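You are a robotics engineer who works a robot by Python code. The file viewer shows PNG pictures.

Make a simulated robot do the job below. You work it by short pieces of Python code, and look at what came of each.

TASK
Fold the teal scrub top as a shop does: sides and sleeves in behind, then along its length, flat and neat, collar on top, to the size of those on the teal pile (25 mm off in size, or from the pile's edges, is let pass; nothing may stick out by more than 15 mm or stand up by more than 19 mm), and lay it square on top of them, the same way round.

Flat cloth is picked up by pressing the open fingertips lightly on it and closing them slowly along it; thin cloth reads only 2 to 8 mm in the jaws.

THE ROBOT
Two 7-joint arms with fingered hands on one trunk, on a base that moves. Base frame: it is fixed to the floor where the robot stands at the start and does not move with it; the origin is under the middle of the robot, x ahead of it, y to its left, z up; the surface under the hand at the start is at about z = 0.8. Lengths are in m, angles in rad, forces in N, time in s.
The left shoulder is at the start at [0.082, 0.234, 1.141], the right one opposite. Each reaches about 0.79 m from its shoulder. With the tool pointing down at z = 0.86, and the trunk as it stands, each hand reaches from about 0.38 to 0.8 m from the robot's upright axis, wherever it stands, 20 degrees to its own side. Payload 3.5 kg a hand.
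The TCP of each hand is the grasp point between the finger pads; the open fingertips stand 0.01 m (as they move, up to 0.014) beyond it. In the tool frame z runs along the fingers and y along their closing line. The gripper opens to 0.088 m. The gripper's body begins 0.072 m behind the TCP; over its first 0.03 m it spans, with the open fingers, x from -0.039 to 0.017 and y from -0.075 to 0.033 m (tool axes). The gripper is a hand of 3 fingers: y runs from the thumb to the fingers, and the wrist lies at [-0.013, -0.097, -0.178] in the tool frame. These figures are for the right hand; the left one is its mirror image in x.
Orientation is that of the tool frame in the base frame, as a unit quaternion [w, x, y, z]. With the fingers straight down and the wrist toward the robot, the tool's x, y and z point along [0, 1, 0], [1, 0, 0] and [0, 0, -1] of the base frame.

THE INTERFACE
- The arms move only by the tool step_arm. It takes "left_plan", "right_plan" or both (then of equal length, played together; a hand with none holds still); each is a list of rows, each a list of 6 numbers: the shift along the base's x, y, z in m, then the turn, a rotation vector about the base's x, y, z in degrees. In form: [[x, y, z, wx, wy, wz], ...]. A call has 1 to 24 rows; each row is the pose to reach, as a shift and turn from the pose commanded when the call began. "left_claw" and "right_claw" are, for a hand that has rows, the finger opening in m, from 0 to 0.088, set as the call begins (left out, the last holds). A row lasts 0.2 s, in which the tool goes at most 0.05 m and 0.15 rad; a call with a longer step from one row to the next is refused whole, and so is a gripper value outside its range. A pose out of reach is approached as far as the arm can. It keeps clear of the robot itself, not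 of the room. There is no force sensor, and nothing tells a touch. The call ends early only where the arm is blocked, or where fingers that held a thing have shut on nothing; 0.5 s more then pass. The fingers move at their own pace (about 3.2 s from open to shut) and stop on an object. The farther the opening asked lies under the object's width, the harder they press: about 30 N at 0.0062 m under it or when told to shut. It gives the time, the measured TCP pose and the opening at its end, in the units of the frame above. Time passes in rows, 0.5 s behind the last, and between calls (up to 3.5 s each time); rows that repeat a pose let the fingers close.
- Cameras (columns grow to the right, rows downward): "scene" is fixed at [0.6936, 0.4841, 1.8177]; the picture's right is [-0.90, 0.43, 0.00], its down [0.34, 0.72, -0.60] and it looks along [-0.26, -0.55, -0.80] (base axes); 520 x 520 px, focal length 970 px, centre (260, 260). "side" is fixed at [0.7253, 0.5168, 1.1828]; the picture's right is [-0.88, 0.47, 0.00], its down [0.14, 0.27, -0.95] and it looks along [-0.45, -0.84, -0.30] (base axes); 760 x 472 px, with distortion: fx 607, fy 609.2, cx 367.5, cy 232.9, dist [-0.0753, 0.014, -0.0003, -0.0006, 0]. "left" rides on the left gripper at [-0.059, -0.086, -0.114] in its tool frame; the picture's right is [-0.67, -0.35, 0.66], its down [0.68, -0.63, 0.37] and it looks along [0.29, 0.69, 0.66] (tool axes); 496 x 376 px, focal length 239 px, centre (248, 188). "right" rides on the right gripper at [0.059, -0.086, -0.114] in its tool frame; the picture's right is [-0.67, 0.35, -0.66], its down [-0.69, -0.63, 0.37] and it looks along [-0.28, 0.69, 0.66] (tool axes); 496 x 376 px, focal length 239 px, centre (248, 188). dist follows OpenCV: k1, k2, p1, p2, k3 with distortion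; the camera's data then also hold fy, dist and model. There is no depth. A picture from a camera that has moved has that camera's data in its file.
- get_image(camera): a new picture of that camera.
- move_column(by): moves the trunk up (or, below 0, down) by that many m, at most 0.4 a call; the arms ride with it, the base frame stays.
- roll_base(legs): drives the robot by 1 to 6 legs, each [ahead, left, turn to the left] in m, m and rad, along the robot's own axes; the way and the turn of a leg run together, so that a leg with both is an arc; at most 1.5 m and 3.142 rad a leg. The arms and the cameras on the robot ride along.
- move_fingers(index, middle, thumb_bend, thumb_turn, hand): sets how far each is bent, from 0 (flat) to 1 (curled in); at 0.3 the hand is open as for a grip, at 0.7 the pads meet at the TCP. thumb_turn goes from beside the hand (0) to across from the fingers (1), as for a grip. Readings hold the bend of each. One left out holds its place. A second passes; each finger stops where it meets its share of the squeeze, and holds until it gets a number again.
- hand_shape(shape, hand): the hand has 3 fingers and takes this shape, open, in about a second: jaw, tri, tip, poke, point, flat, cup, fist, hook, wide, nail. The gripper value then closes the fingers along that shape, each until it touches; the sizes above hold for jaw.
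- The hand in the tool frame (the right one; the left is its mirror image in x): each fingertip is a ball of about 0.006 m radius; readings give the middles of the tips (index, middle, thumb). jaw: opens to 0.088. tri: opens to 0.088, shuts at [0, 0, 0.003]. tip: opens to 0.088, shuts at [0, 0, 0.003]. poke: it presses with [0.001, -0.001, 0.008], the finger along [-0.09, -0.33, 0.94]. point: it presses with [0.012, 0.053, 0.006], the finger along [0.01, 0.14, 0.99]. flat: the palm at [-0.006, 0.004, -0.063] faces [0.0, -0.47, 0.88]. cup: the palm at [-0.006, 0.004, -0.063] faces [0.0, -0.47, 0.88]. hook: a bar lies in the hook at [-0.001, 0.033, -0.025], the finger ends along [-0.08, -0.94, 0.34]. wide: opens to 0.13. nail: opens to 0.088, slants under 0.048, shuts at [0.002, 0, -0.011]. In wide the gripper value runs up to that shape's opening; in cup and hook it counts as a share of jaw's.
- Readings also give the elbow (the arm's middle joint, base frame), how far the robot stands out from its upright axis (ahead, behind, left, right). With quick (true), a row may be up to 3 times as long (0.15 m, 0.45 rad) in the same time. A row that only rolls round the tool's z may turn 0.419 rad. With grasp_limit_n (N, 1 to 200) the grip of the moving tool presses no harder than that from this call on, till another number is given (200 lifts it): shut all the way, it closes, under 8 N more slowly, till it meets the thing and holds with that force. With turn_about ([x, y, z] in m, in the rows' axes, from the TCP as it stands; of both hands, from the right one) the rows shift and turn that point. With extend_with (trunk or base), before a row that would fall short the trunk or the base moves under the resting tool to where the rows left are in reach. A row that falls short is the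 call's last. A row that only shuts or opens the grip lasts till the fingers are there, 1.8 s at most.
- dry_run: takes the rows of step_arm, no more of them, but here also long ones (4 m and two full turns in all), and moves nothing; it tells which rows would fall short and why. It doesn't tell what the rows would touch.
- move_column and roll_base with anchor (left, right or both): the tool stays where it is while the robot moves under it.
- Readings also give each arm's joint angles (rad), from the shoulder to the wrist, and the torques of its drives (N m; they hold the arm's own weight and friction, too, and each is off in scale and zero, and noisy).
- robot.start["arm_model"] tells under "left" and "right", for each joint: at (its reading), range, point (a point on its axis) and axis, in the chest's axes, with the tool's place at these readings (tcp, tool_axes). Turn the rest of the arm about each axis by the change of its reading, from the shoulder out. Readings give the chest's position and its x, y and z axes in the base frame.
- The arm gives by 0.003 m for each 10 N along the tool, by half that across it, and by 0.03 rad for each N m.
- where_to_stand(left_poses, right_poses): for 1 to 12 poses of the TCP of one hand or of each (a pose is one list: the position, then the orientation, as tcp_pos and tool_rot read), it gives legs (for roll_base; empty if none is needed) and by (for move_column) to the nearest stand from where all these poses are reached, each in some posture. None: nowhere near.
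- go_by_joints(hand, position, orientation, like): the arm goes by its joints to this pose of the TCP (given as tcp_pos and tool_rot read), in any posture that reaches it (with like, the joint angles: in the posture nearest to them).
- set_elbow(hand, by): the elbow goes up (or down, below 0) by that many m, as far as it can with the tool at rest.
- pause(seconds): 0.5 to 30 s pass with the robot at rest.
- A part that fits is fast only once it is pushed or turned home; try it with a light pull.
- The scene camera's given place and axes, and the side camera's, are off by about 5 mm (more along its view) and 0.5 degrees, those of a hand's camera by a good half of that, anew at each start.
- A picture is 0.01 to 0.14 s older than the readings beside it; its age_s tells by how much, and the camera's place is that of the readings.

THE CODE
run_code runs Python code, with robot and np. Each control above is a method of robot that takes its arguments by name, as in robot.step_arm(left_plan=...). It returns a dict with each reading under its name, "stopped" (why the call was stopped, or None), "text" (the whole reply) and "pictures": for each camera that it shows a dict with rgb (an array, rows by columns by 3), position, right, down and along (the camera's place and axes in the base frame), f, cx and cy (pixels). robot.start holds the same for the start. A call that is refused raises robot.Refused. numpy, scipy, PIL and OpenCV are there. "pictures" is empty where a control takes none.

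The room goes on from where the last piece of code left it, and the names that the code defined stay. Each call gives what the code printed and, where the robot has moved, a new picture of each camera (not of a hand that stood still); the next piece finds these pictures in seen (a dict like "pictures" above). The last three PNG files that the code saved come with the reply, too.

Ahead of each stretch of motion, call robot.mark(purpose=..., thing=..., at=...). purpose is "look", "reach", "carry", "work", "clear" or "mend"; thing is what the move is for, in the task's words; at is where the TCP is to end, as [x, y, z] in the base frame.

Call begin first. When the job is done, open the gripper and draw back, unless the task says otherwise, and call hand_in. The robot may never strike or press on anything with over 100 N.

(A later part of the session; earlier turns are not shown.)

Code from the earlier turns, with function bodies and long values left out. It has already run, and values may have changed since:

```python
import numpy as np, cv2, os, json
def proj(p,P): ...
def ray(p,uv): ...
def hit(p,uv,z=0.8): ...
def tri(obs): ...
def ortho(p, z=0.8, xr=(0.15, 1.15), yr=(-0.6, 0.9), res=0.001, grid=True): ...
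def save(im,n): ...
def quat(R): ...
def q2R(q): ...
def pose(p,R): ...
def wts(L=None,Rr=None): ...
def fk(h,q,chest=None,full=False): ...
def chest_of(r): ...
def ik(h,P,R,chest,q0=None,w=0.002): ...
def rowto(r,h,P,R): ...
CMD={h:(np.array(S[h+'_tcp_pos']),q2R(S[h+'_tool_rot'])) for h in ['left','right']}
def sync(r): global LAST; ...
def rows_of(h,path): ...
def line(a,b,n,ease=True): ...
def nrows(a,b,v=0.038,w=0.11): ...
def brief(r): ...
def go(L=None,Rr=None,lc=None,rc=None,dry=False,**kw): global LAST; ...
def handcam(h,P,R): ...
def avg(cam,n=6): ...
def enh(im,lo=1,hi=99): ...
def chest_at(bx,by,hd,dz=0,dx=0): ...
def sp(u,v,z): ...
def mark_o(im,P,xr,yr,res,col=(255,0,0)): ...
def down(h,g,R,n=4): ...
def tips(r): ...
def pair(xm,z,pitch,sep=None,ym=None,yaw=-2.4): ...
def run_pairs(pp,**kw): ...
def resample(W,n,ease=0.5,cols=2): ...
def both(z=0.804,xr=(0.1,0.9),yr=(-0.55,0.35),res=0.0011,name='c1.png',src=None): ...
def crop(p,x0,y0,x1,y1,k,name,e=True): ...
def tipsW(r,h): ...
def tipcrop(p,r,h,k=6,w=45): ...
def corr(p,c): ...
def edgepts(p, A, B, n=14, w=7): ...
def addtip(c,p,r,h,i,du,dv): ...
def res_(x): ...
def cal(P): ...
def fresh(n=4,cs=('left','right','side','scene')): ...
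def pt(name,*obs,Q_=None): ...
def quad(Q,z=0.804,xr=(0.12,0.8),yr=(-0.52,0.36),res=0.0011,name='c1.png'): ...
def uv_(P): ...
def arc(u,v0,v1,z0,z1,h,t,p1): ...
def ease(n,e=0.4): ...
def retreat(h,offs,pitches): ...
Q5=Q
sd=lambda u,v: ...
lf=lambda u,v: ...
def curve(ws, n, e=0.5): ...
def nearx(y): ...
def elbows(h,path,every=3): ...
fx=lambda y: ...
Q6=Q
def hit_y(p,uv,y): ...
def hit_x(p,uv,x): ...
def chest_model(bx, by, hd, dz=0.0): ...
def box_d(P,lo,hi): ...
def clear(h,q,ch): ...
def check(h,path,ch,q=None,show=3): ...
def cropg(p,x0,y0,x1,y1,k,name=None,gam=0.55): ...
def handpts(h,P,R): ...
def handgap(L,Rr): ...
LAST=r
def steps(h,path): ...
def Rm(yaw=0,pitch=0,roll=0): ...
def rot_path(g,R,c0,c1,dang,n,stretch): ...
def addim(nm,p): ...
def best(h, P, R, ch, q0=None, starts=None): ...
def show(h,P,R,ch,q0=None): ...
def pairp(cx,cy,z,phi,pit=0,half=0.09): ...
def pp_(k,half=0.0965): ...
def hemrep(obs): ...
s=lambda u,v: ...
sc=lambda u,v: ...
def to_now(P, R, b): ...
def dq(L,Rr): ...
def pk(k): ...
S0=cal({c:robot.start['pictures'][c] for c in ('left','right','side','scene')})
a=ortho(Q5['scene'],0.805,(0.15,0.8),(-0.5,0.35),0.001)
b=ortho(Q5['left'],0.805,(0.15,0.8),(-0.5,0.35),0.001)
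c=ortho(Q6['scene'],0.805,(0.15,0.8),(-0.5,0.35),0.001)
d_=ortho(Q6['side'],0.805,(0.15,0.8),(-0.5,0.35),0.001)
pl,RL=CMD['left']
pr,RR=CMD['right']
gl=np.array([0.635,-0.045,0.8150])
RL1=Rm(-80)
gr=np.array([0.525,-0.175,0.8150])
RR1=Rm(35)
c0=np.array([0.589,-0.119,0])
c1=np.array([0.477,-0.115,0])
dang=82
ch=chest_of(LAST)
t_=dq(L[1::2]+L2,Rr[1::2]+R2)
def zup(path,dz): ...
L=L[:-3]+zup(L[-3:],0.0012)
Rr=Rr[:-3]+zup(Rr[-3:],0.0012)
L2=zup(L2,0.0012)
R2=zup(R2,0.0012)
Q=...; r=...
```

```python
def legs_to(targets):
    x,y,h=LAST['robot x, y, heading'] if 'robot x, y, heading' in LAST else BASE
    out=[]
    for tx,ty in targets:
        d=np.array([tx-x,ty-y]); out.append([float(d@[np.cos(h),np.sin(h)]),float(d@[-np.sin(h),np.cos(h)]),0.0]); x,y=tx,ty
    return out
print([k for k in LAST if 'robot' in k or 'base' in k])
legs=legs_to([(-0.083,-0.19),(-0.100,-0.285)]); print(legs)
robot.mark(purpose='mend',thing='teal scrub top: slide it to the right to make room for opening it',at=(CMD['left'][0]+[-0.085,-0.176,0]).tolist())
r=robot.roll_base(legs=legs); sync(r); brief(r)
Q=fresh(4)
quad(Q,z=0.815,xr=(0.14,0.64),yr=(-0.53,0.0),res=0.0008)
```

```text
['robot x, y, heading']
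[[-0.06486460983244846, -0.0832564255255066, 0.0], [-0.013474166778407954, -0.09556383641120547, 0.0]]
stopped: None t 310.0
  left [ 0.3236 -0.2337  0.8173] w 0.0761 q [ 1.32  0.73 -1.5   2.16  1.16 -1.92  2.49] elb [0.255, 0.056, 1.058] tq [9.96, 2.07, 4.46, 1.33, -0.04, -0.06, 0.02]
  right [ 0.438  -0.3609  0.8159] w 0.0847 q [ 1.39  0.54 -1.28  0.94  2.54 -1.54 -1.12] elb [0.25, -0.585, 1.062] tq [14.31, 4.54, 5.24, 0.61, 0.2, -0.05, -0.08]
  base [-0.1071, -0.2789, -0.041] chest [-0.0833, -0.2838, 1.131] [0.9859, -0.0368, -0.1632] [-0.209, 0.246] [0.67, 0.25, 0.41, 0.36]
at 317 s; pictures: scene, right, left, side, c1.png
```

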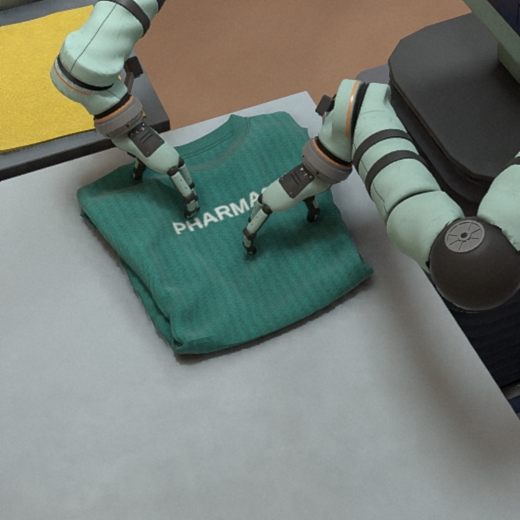

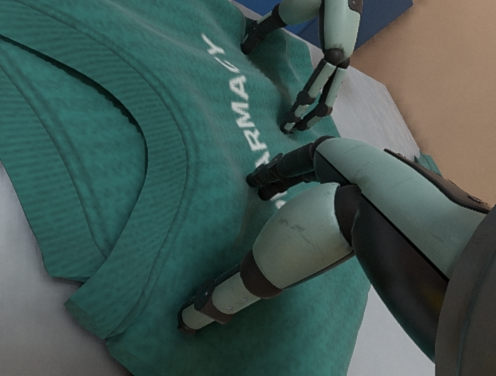

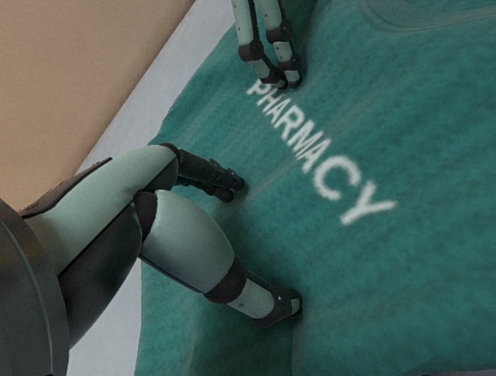

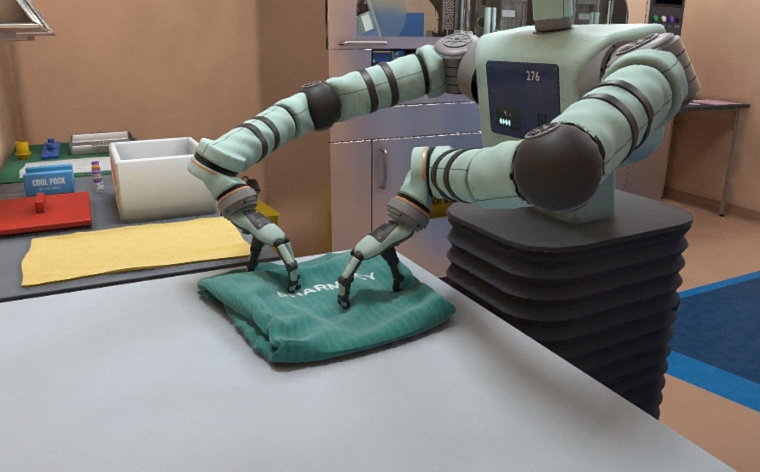

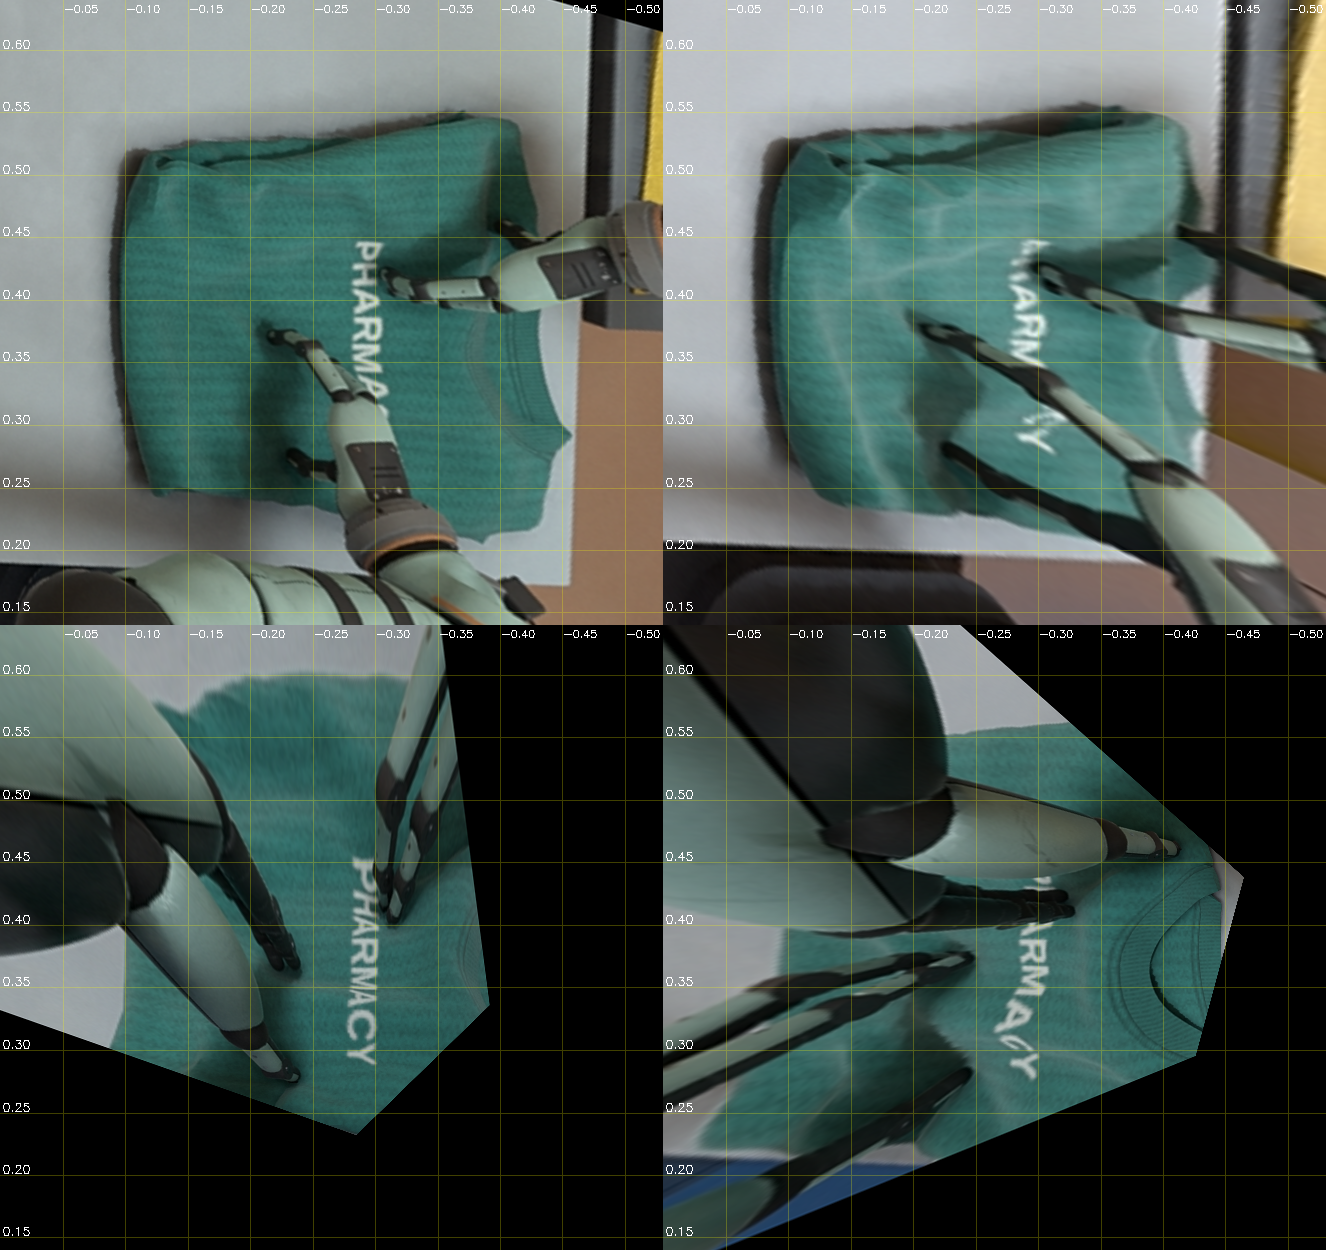

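```python
pl,RL=CMD['left']; pr,RR=CMD['right']
hl=(np.array([0.470,-0.415,0.875]),Rm(-88)); hr=(np.array([0.263,-0.422,0.875]),Rm(88))
L=curve([(pl,RL),(pl+[0.002,0,0.04],Rm(-3)),(np.array([0.385,-0.255,0.895]),Rm(-45)),(np.array([0.455,-0.33,0.895]),Rm(-78)),hl],18,0.3)
Rr=curve([(pr,RR),(pr+[0,-0.003,0.04],RR),(np.array([0.36,-0.415,0.895]),Rm(102)),hr],12,0.3); Rr+=[Rr[-1]]*6
ch=chest_of(LAST); check('left',L,ch,show=6); check('right',Rr,ch,show=6); handgap(L,Rr)
t_=dq(L,Rr); print(t_)
if steps('left',L)&steps('right',Rr) and 'every row' in t_:
    robot.mark(purpose='mend',thing='teal scrub top: take the shoulders to open it',at=[0.47,-0.415,0.812])
    go(L,Rr,lc=0.036,rc=0.036)
    Q=fresh(4)
    quad(Q,z=0.81,xr=(0.16,0.6),yr=(-0.53,-0.2),res=0.0006)
    save(np.hstack([cropg(Q['left'],100,0,496,376,2,gam=0.7),cropg(Q['right'],0,0,396,376,2,gam=0.7)]),'b.png')
```

```text
left [ 0.32 -0.23  0.84] err 0.0 0.0 elb [0.26 0.06 1.07] clr [0.31 0.09 0.66 0.11] q [ 1.4  0.8 -1.5  2.2  1.2 -1.9  2.4]
   left [ 0.36 -0.25  0.89] err 0.0 0.0 elb [0.25 0.1  1.11] clr [0.29 0.14 0.62 0.12] q [ 1.4  0.9 -1.3  2.1  1.2 -1.3  1.5]
   left [ 0.44 -0.3   0.9 ] err 0.0 0.0 elb [0.27 0.03 1.09] clr [0.33 0.14 0.69 0.1 ] q [ 1.4  0.7 -1.2  1.5  1.8 -1.   0.1]
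   left [ 0.47 -0.42  0.88] err 0.0 0.0 elb [ 0.27 -0.12  1.07] clr [0.36 0.12 0.77 0.05] q [ 1.5  0.2 -1.1  0.7  2.1 -1.2 -0.5]
left worst clear (cab,tab,wall,body) [0.29 0.09 0.62 0.05] maxerr 0.0
   right [ 0.44 -0.36  0.83] err 0.0 0.0 elb [ 0.25 -0.59  1.07] clr [0.82 0.08 1.13 0.09] q [ 1.4  0.6 -1.3  1.   2.6 -1.6 -1.1]
   right [ 0.36 -0.42  0.89] err 0.0 0.0 elb [ 0.2  -0.72  1.12] clr [0.82 0.14 1.2  0.13] q [ 1.4  1.  -1.3  1.7  2.4 -1.2 -0.7]
   right [ 0.26 -0.42  0.88] err 0.0 0.0 elb [ 0.14 -0.77  1.13] clr [0.81 0.12 1.21 0.15] q [ 1.3  1.3 -1.3  2.2  1.9 -0.8 -0.3]
   right [ 0.26 -0.42  0.88] err 0.0 0.0 elb [ 0.14 -0.77  1.13] clr [0.81 0.12 1.21 0.15] q [ 1.3  1.3 -1.3  2.2  1.9 -0.8 -0.3]
right worst clear (cab,tab,wall,body) [0.81 0.08 1.13 0.09] maxerr 0.0
hand gap [0.069 0.067 0.063 0.063 0.067 0.075 0.078 0.082 0.088 0.097 0.109 0.123
 0.124 0.124 0.122 0.119 0.117 0.109]
every row is in reach
left 18 max step 0.027 0.111
right 18 max step 0.028 0.06
stopped: None t 326.4
  left [ 0.4705 -0.4146  0.8743] w 0.0356 q [ 1.53  0.2  -1.12  0.77  2.07 -1.21 -0.46] elb [0.272, -0.115, 1.077] tq [14.71, 2.98, 3.81, 1.49, 0.31, 0.21, 0.02]
  right [ 0.2626 -0.4209  0.8759] w 0.0359 q [ 1.21  1.27 -1.24  2.21  1.92 -0.91 -0.26] elb [0.139, -0.767, 1.116] tq [8.37, 6.14, 6.16, 0.65, 0.23, 0.27, -0.08]
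  base [-0.107, -0.2788, -0.04] chest [-0.0828, -0.283, 1.1302] [0.9857, -0.0367, -0.1643] [-0.209, 0.246] [0.64, 0.25, 0.3, 0.54]
at 326 s; pictures: scene, right, left, side, c1.png, b.png
```

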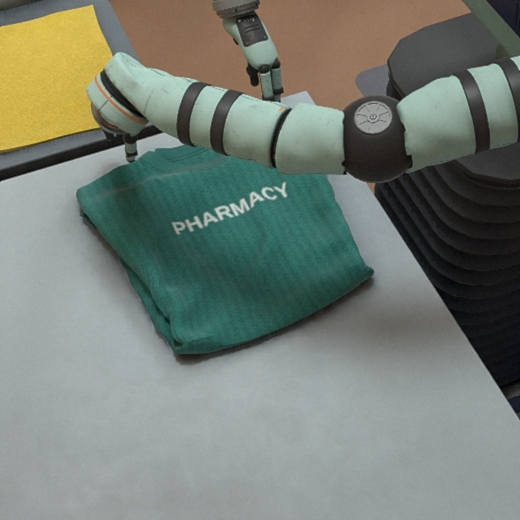

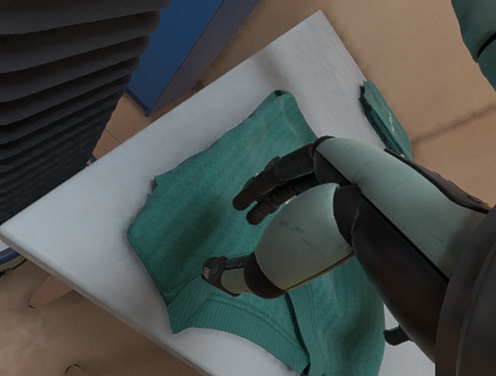

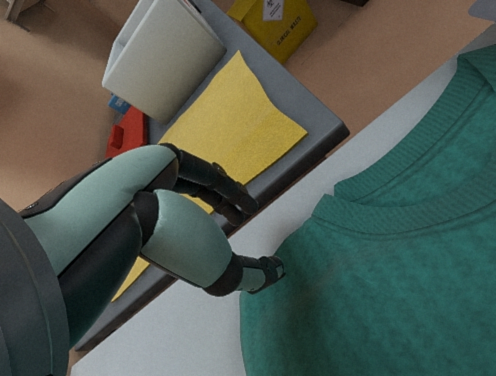

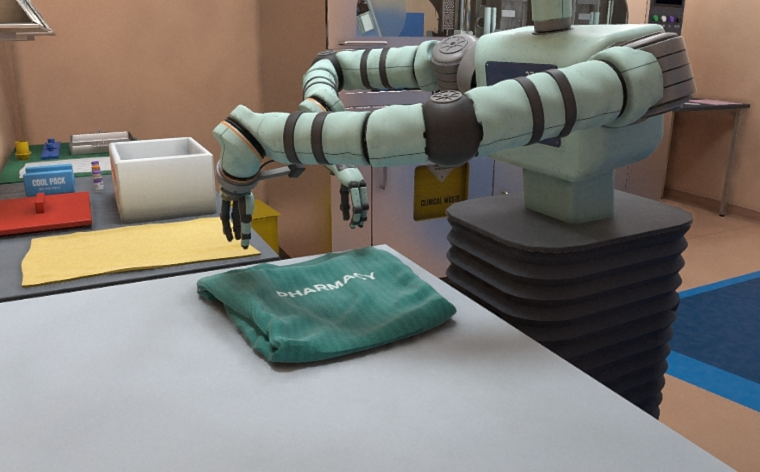

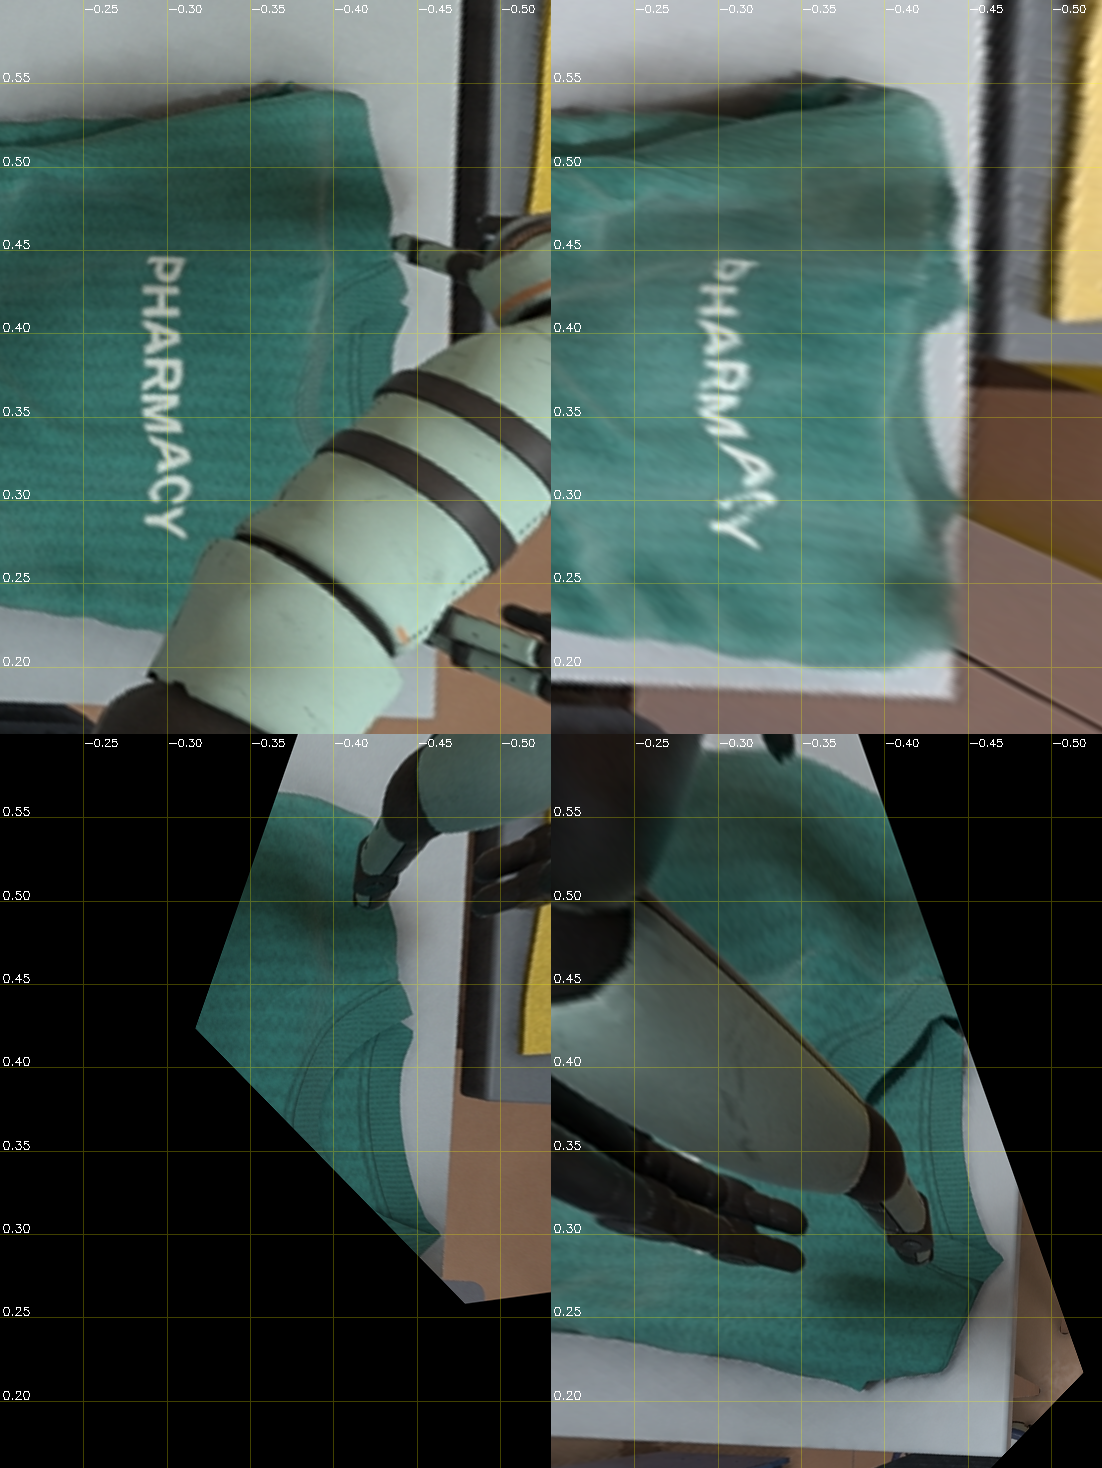

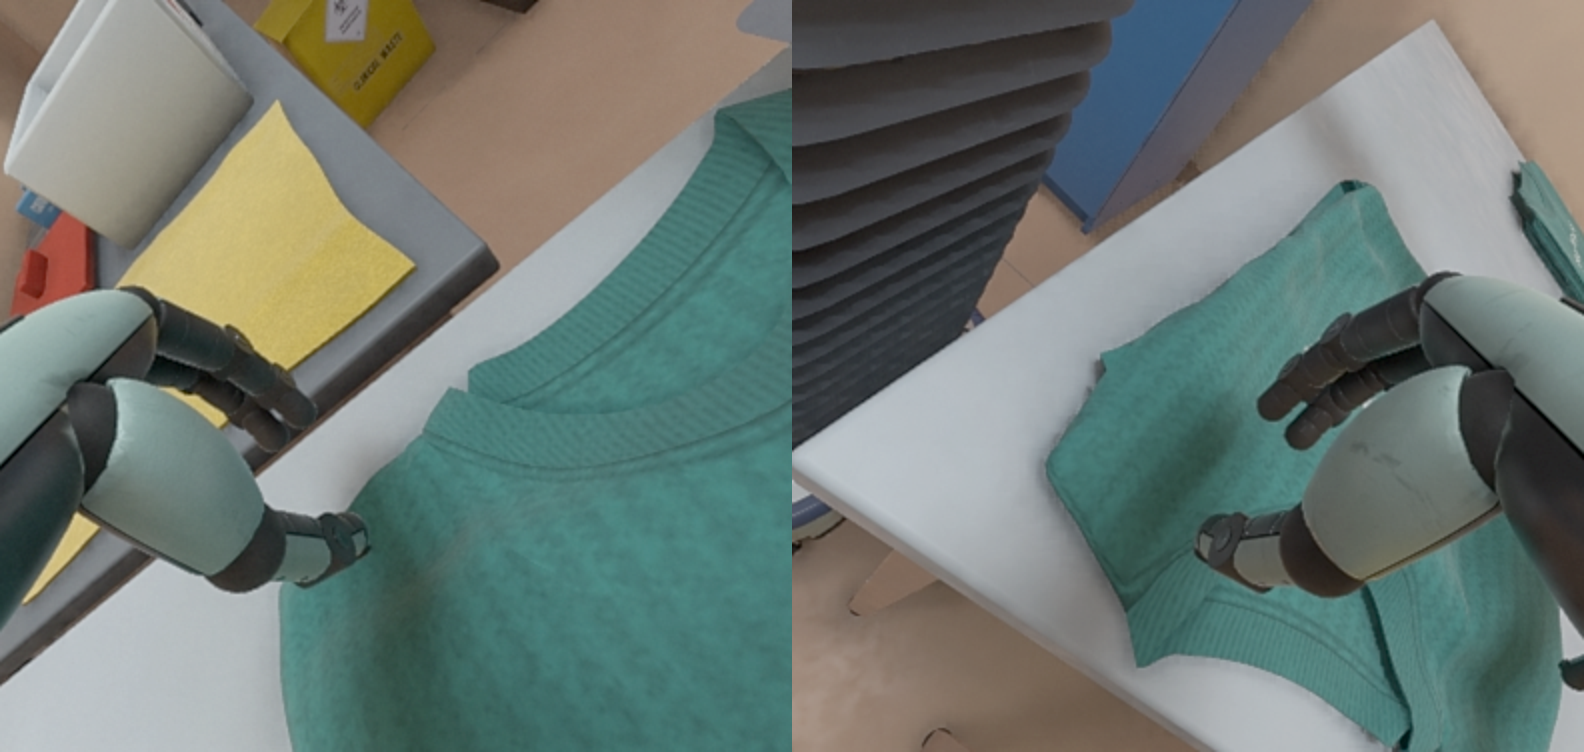

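```python
gL=np.array([0.476,-0.4225,0.8112]); RL=Rm(-86,-4)
gR=np.array([0.252,-0.4335,0.8112]); RR=Rm(76,4)
L=curve([CMD['left'],(gL+[0,0,0.03],RL),(gL,RL)],7,0.5); Rr=curve([CMD['right'],(gR+[0,0,0.03],Rm(79,3)),(gR,RR)],7,0.5)
t_=dq(L,Rr); print(t_)
if steps('left',L)&steps('right',Rr) and 'every row' in t_:
    r=go(L,Rr); tips(r)
    r=go([(gL,RL)]*8,[(gR,RR)]*8,lc=0.0,rc=0.0); tips(r)
    Q=fresh(3)
    save(np.hstack([cropg(Q['left'],150,120,400,340,4,gam=0.7),cropg(Q['right'],100,120,350,340,4,gam=0.7)]),'b.png')
```

```text
left hand would fall short: row 7 (row 7: the arm is stretched; short by 0.007 m and 0.0 rad; the last pose is in reach with the trunk moved by -0.1 m; with extend_with t
left 7 max step 0.011 0.024
right 7 max step 0.012 0.047
at 326 s; pictures: scene, side
```

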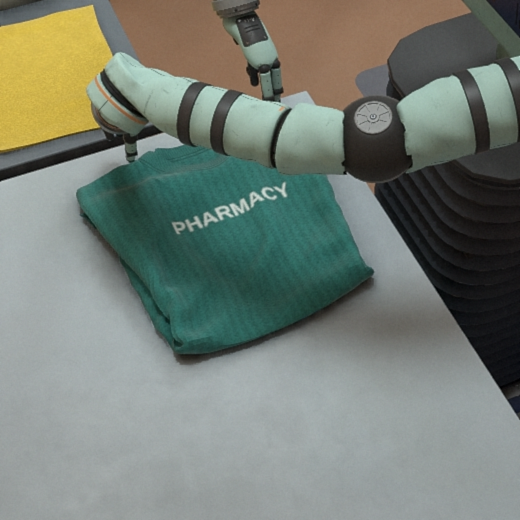

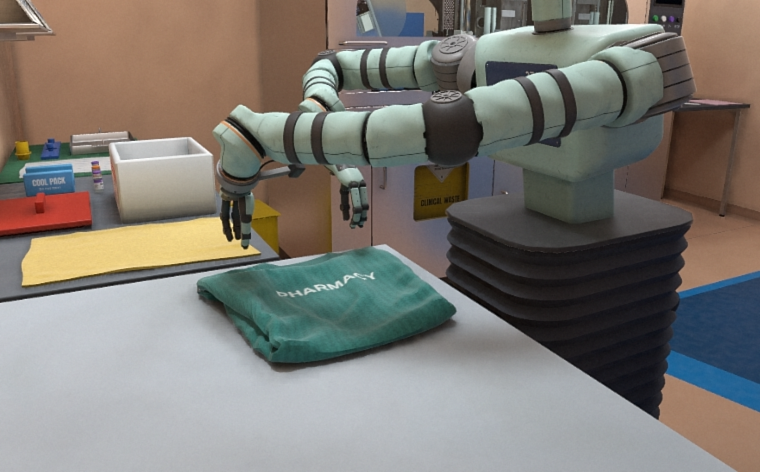

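```python
gL=np.array([0.471,-0.4225,0.8112]); RL=Rm(-72,-2)
L=curve([CMD['left'],(gL+[0,0,0.03],Rm(-76,-1)),(gL,RL)],7,0.5)
t_=dq(L,Rr); print(t_)
if steps('left',L)&steps('right',Rr) and 'every row' in t_:
    r=go(L,Rr); tips(r)
    r=go([(gL,RL)]*8,[(gR,RR)]*8,lc=0.0,rc=0.0); tips(r)
    Q=fresh(3)
    save(np.hstack([cropg(Q['left'],150,120,400,340,4,gam=0.7),cropg(Q['right'],100,120,350,340,4,gam=0.7)]),'b.png')
```

```text
every row is in reach
left 7 max step 0.013 0.055
right 7 max step 0.012 0.047
stopped: None t 328.4
  left [ 0.4716 -0.4228  0.8121] w 0.0356 q [ 1.49  0.15 -1.3   0.76  1.88 -0.93 -0.2 ] elb [0.265, -0.124, 1.058] tq [12.55, 1.6, 2.98, 0.38, 0.25, -0.05, -0.06]
  right [ 0.2513 -0.4329  0.8128] w 0.0361 q [ 0.98  1.28 -1.26  2.23  1.5  -0.66 -0.08] elb [0.108, -0.781, 1.08] tq [6.25, 6.54, 4.7, 1.16, -0.15, -0.18, -0.07]
  base [-0.107, -0.2788, -0.04] chest [-0.0843, -0.2832, 1.1312] [0.9861, -0.0367, -0.1621] [-0.209, 0.246] [0.62, 0.25, 0.31, 0.56]
left [[-0.0045, 0.0227, 0.003], [0.0092, 0.0234, 0.0034], [0.0, -0.0242, 0.0018]] [0.54, 0.54, 0.53, 1.0] [ 0.08  0.04 -0.05] [ 0.0006 -0.0003  0.0009]
right [[0.0054, 0.0244, 0.0035], [-0.01, 0.0232, 0.0026], [-0.0008, -0.026, 0.003]] [0.54, 0.54, 0.54, 1.0] [ 0.04  0.02 -0.02] [-0.0007  0.0006  0.0016]
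stopped: None t 332.2
  left [ 0.4715 -0.4227  0.8127] w 0.0 q [ 1.49  0.15 -1.3   0.76  1.88 -0.94 -0.19] elb [0.265, -0.124, 1.058] tq [12.15, 2.57, 2.61, 0.03, 0.02, 0.0, -0.06]
  right [ 0.2513 -0.4332  0.8118] w 0.0 q [ 0.98  1.28 -1.26  2.23  1.49 -0.66 -0.08] elb [0.109, -0.781, 1.08] tq [7.57, 6.34, 5.39, 1.91, 0.11, 0.19, -0.06]
  base [-0.107, -0.2788, -0.04] chest [-0.0843, -0.2834, 1.131] [0.9861, -0.0367, -0.1622] [-0.209, 0.246] [0.62, 0.25, 0.31, 0.56]
left [[-0.0054, 0.0022, 0.0027], [0.0105, 0.002, 0.0042], [0.0015, -0.0092, 0.0045]] [0.7, 0.71, 0.7, 1.0] [ 0.19  0.06 -0.05] [ 0.0005 -0.0002  0.0015]
right [[0.0052, -0.0028, 0.0013], [-0.009, -0.0018, 0.0032], [-0.0004, 0.0018, 0.0014]] [0.72, 0.72, 0.7, 1.0] [-0.2  -0.07  0.09] [-0.0007  0.0003  0.0006]
at 338 s; pictures: scene, right, left, side, b.png
```

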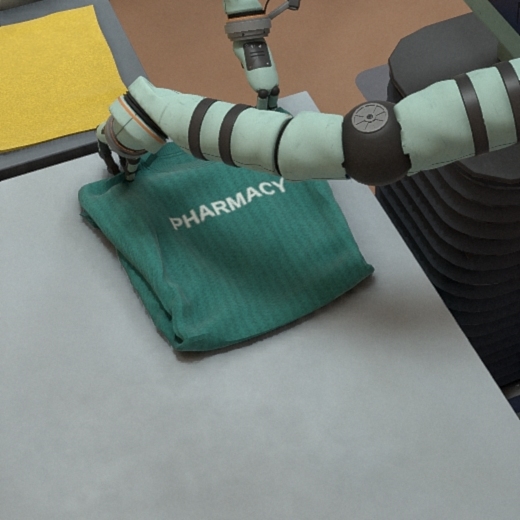

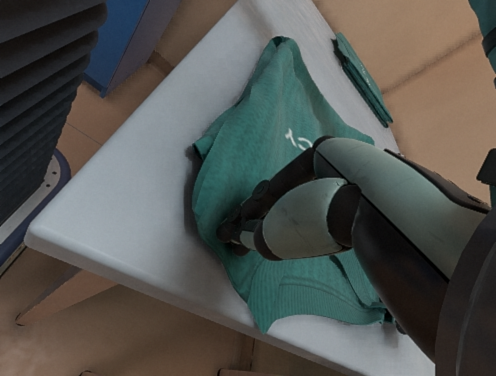

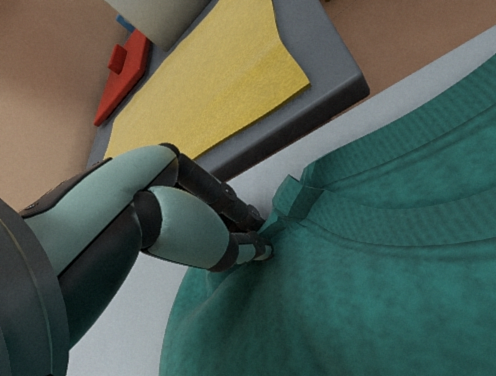

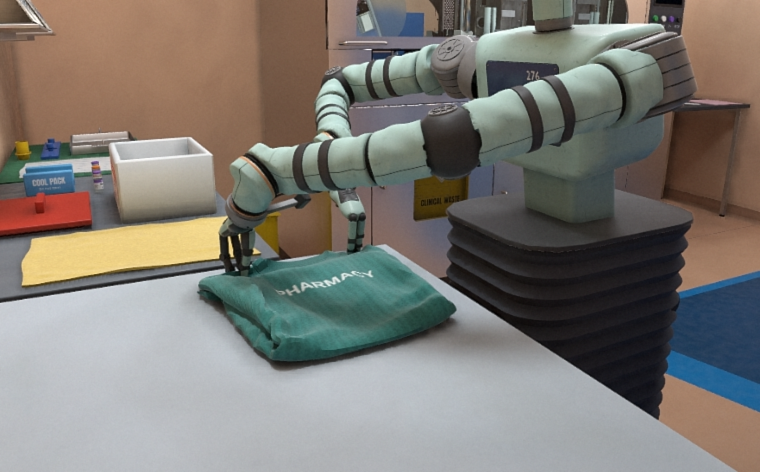

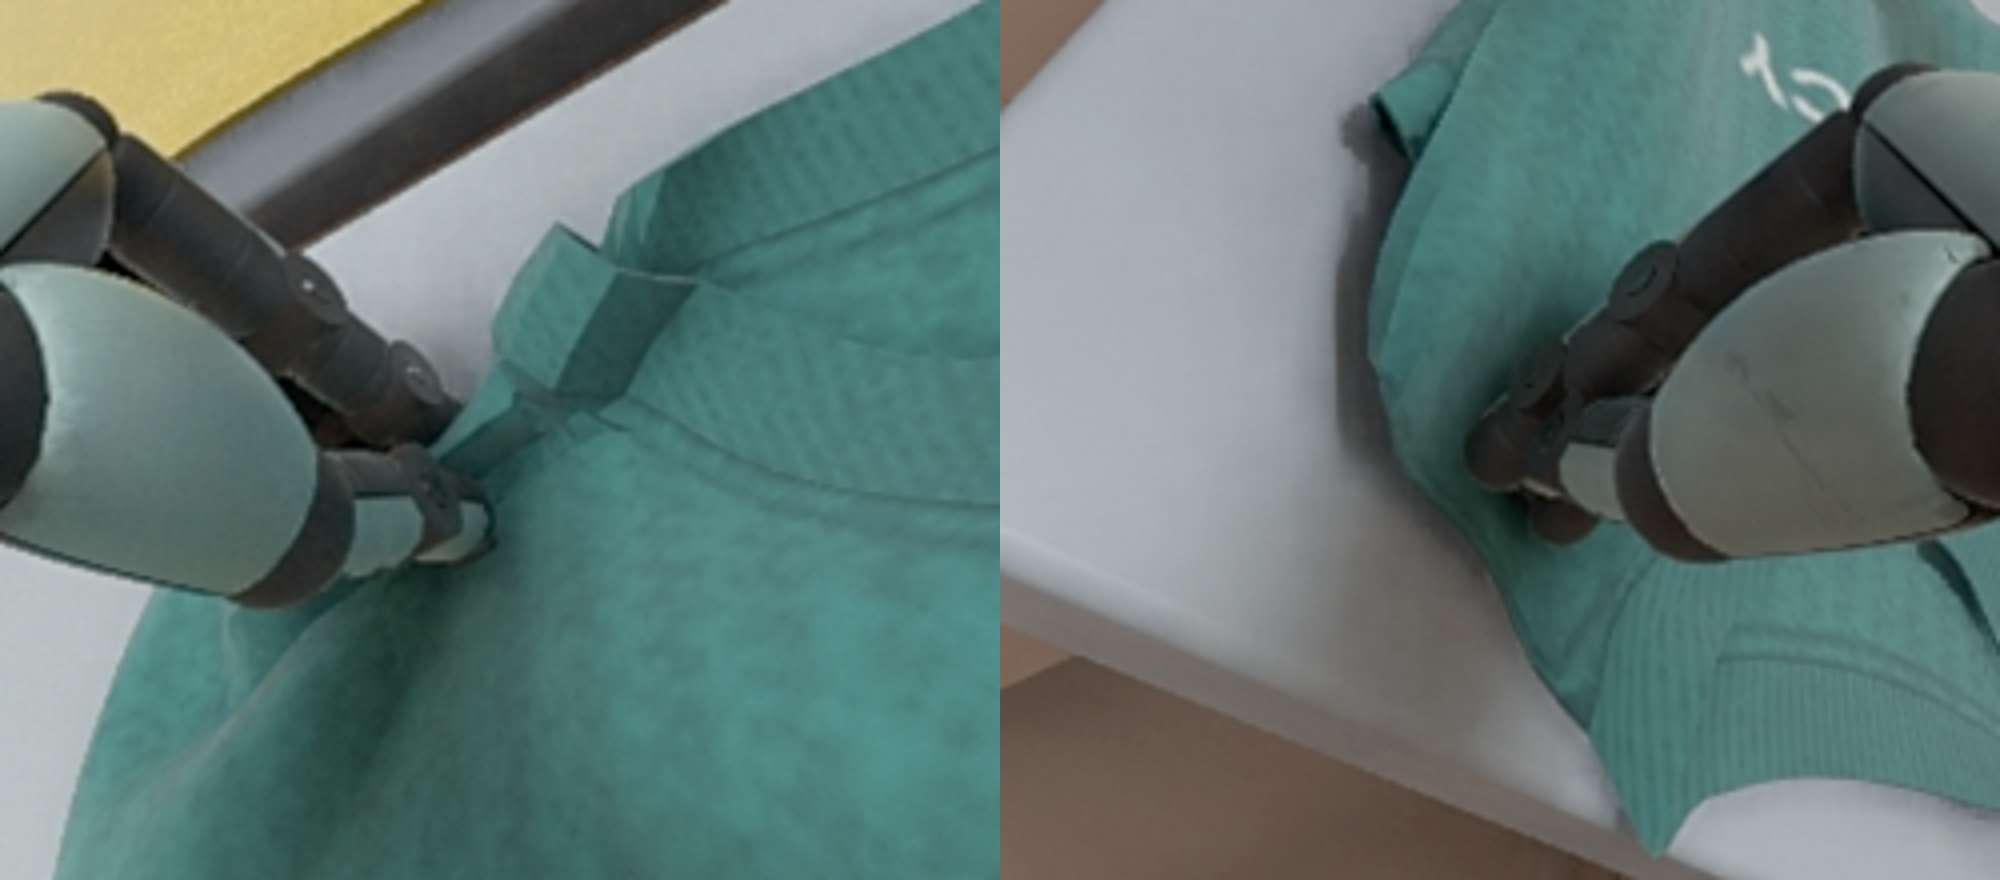

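```python
for nm,uv in [('hem corner',(194,145)),('crease',(193,195)),('corner',(200,237)),('edge',(218,257)),('edge2',(234,287)),('collar base',(248,303)),('tip',(264,334))]:
    print(nm,np.round(hit(Q['right'],uv,0.808),3))
pr,RR=CMD['right']
for yaw in (35,45,55):
    g=np.array([0.255,-0.428,0.8135]); print(yaw,dq(None,[(pr+[0,0,0.02],RR),(g+[0,0,0.02],Rm(yaw)),(g,Rm(yaw))]))
```

```text
hem corner [ 0.207 -0.388  0.808]
crease [ 0.218 -0.423  0.808]
corner [ 0.231 -0.445  0.808]
edge [ 0.245 -0.451  0.808]
edge2 [ 0.26  -0.463  0.808]
collar base [ 0.271 -0.468  0.808]
tip [ 0.286 -0.48   0.808]
35 every row is in reach
45 every row is in reach
55 every row is in reach
at 341 s; pictures: scene, side
```

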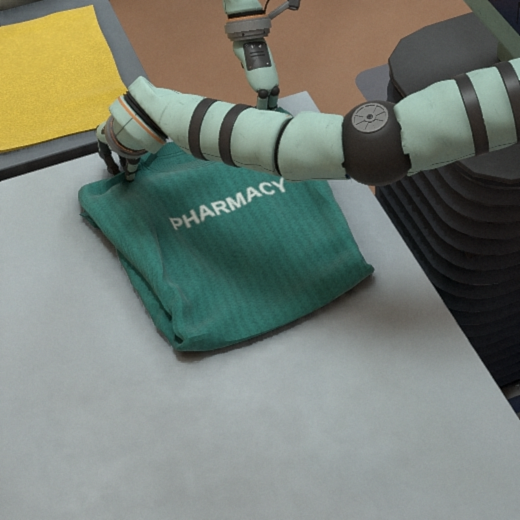

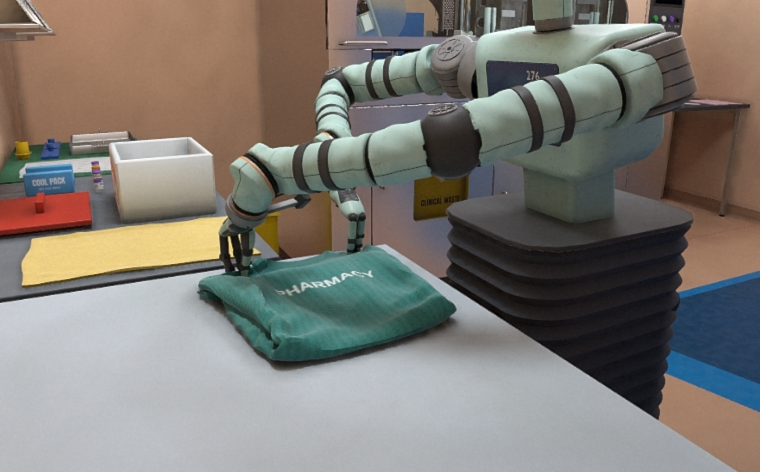

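```python
gR=np.array([0.265,-0.427,0.8115]); RR1=Rm(30,-2)
Rr=curve([(pr,RR),(pr+[0.002,0,0.022],Rm(70,3)),(gR+[-0.003,0,0.03],Rm(40,0)),(gR+[0,0,0.014],RR1)],9,0.2)+[(gR+[0,0,0.005],RR1),(gR,RR1)]
t_=dq(None,Rr); print(t_)
if steps('right',Rr) and 'every row' in t_:
    robot.mark(purpose='mend',thing='teal scrub top: pinch the near shoulder anew',at=gR.tolist())
    r=go(None,Rr,rc=0.044); tips(r)
    r=go(None,[(gR,RR1)]*9,rc=0.0); tips(r)
    Q=fresh(3)
    save(cropg(Q['right'],100,120,350,340,4,gam=0.7),'b.png')
```

```text
every row is in reach
right 11 max step 0.019 0.099
stopped: None t 346.0
  left [ 0.4714 -0.4226  0.8128] w 0.0 q [ 1.49  0.15 -1.3   0.76  1.88 -0.94 -0.2 ] elb [0.265, -0.124, 1.058] tq [11.98, 2.19, 2.92, -0.01, 0.14, 0.01, -0.05]
  right [ 0.2647 -0.4266  0.8137] w 0.044 q [ 0.86  1.1  -1.13  2.39  0.92 -1.35  1.38] elb [0.117, -0.759, 1.026] tq [5.58, 6.46, 4.02, 1.84, 0.04, -0.17, -0.12]
  base [-0.107, -0.2788, -0.04] chest [-0.0845, -0.2832, 1.1311] [0.9861, -0.0367, -0.1619] [-0.209, 0.246] [0.62, 0.25, 0.31, 0.53]
left [[-0.0054, 0.0022, 0.0027], [0.0105, 0.002, 0.0042], [0.0015, -0.0092, 0.0045]] [0.7, 0.71, 0.7, 1.0] [ 0.21 -0.05 -0.06] [ 0.0004 -0.0001  0.0016]
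right [[0.0049, 0.028, 0.0039], [-0.0095, 0.0277, 0.0028], [-0.0005, -0.0283, 0.0013]] [0.5, 0.5, 0.5, 1.0] [ 0.18  0.06 -0.  ] [-0.0003  0.0004  0.0022]
stopped: None t 351.0
  left [ 0.4715 -0.4227  0.8127] w 0.0 q [ 1.49  0.15 -1.3   0.76  1.88 -0.94 -0.19] elb [0.265, -0.124, 1.058] tq [12.09, 2.43, 2.73, 0.08, 0.05, 0.0, -0.04]
  right [ 0.2641 -0.4266  0.8116] w 0.0 q [ 0.85  1.1  -1.13  2.39  0.92 -1.35  1.38] elb [0.117, -0.758, 1.025] tq [7.48, 5.51, 5.19, 2.51, -0.27, 0.02, -0.03]
  base [-0.107, -0.2788, -0.04] chest [-0.0843, -0.2833, 1.131] [0.9861, -0.0367, -0.1622] [-0.209, 0.246] [0.62, 0.25, 0.31, 0.53]
left [[-0.0054, 0.0022, 0.0027], [0.0105, 0.002, 0.0042], [0.0015, -0.0092, 0.0045]] [0.7, 0.71, 0.7, 1.0] [ 0.19  0.06 -0.05] [ 0.0005 -0.0002  0.0015]
right [[0.0045, -0.0017, -0.0029], [-0.0077, -0.011, -0.0031], [-0.0018, 0.0246, -0.0095]] [0.75, 0.76, 0.7, 1.0] [ 0.04  0.28 -0.  ] [-0.0009  0.0004  0.0001]
at 351 s; pictures: scene, right, side, b.png
```

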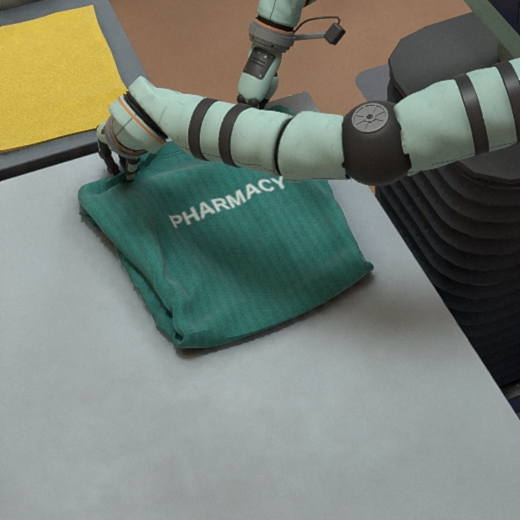

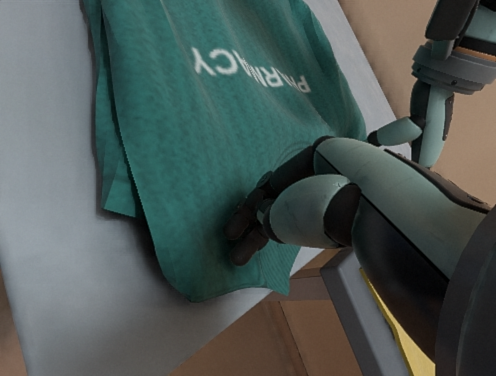

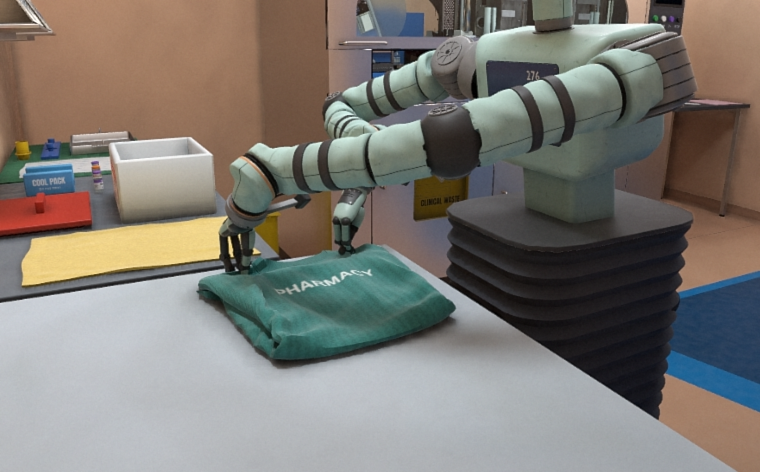

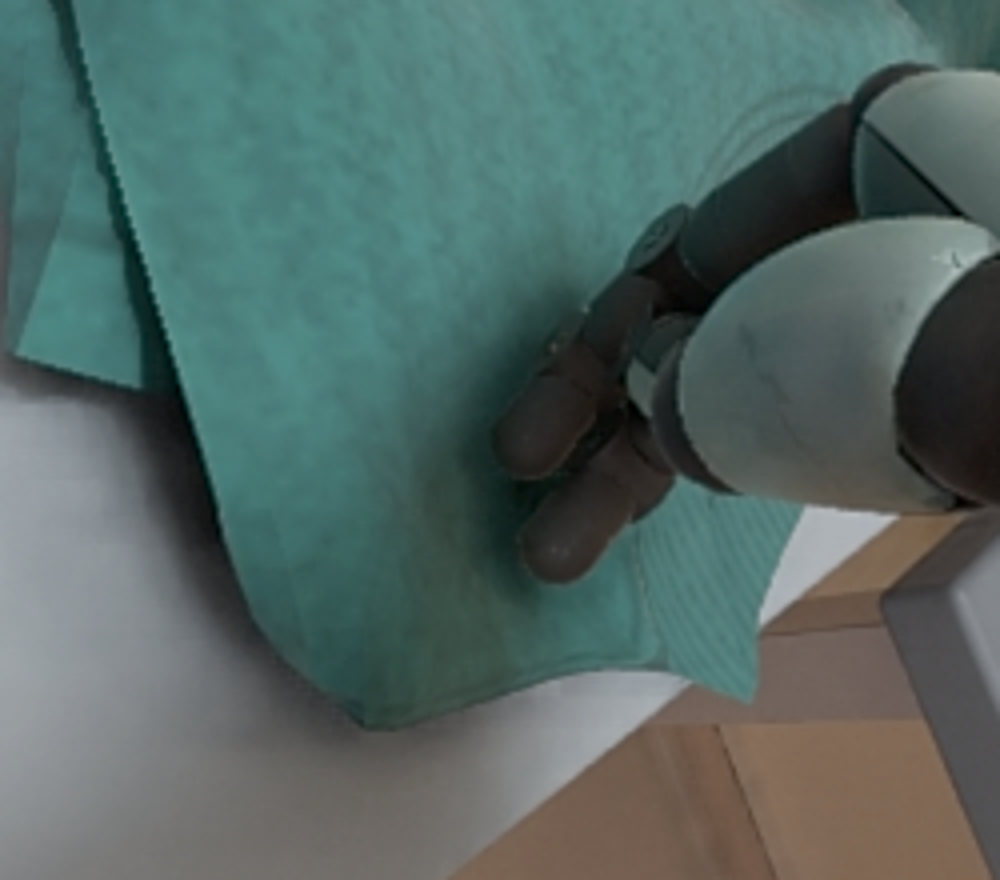

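```python
for nm,uv in [('hem corner',(103,208)),('hem2',(136,217)),('crease',(150,230)),('crease2',(163,272)),('corner',(192,302)),('edge',(225,293)),('collar base',(265,287)),('tip',(288,295))]:
    print(nm,np.round(hit(Q['right'],uv,0.808),3))
save(ortho(Q['right'],0.808,(0.17,0.4),(-0.52,-0.3),0.0003),'a.png')
```

```text
hem corner [ 0.202 -0.39   0.808]
hem2 [ 0.214 -0.398  0.808]
crease [ 0.217 -0.407  0.808]
crease2 [ 0.216 -0.428  0.808]
corner [ 0.224 -0.447  0.808]
edge [ 0.243 -0.453  0.808]
collar base [ 0.271 -0.465  0.808]
tip [ 0.287 -0.48   0.808]
at 351 s; pictures: a.png
```

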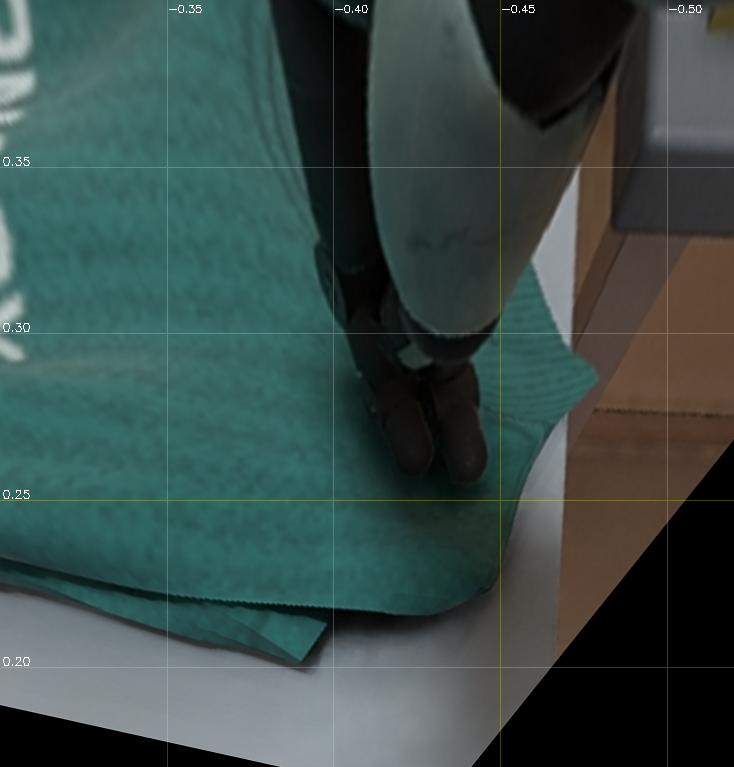

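```python
pr,RR=CMD['right']
for yaw,pit,roll in [(20,5,0),(30,5,0),(20,5,12),(20,5,-12),(30,5,10),(30,5,-10),(40,5,0)]:
    R=Rm(yaw,pit,roll); g=np.array([0.226,-0.420,0.812]); w=g+R@np.array([-0.013,-0.097,-0.178])
    print(yaw,pit,roll,np.round(w,3),dq(None,[(pr+[0,0,0.02],RR),(g+[0,0,0.02],R),(g,R)]))
```

```text
20 5 0 [ 0.125 -0.471  0.981] right hand would fall short: row 2 (row 2: joint 4 at its end (1 is at the shoulder); short by 0.017 m and 0.087 rad; another posture of the arm reaches the last pose; wi
30 5 0 [ 0.135 -0.487  0.981] right hand would fall short: row 2 (row 2: joint 4 at its end (1 is at the shoulder); short by 0.015 m and 0.052 rad; another posture of the arm reaches the last pose; wi
20 5 12 [ 0.138 -0.505  0.974] right hand would fall short: row 2 (row 2: joint 4 at its end (1 is at the shoulder); short by 0.005 m and 0.035 rad; another posture of the arm reaches the last pose; wi
20 5 -12 [ 0.112 -0.435  0.98 ] right hand would fall short: row 2 (row 2: joint 4 at its end (1 is at the shoulder); short by 0.017 m and 0.14 rad; another posture of the arm reaches the last pose; wit
30 5 10 [ 0.151 -0.514  0.976] every row is in reach
30 5 -10 [ 0.12 -0.46  0.98] right hand would fall short: row 2 (row 2: joint 4 at its end (1 is at the shoulder); short by 0.017 m and 0.087 rad; another posture of the arm reaches the last pose; wi
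40 5 0 [ 0.148 -0.502  0.981] every row is in reach
at 351 s; pictures: scene, side
```

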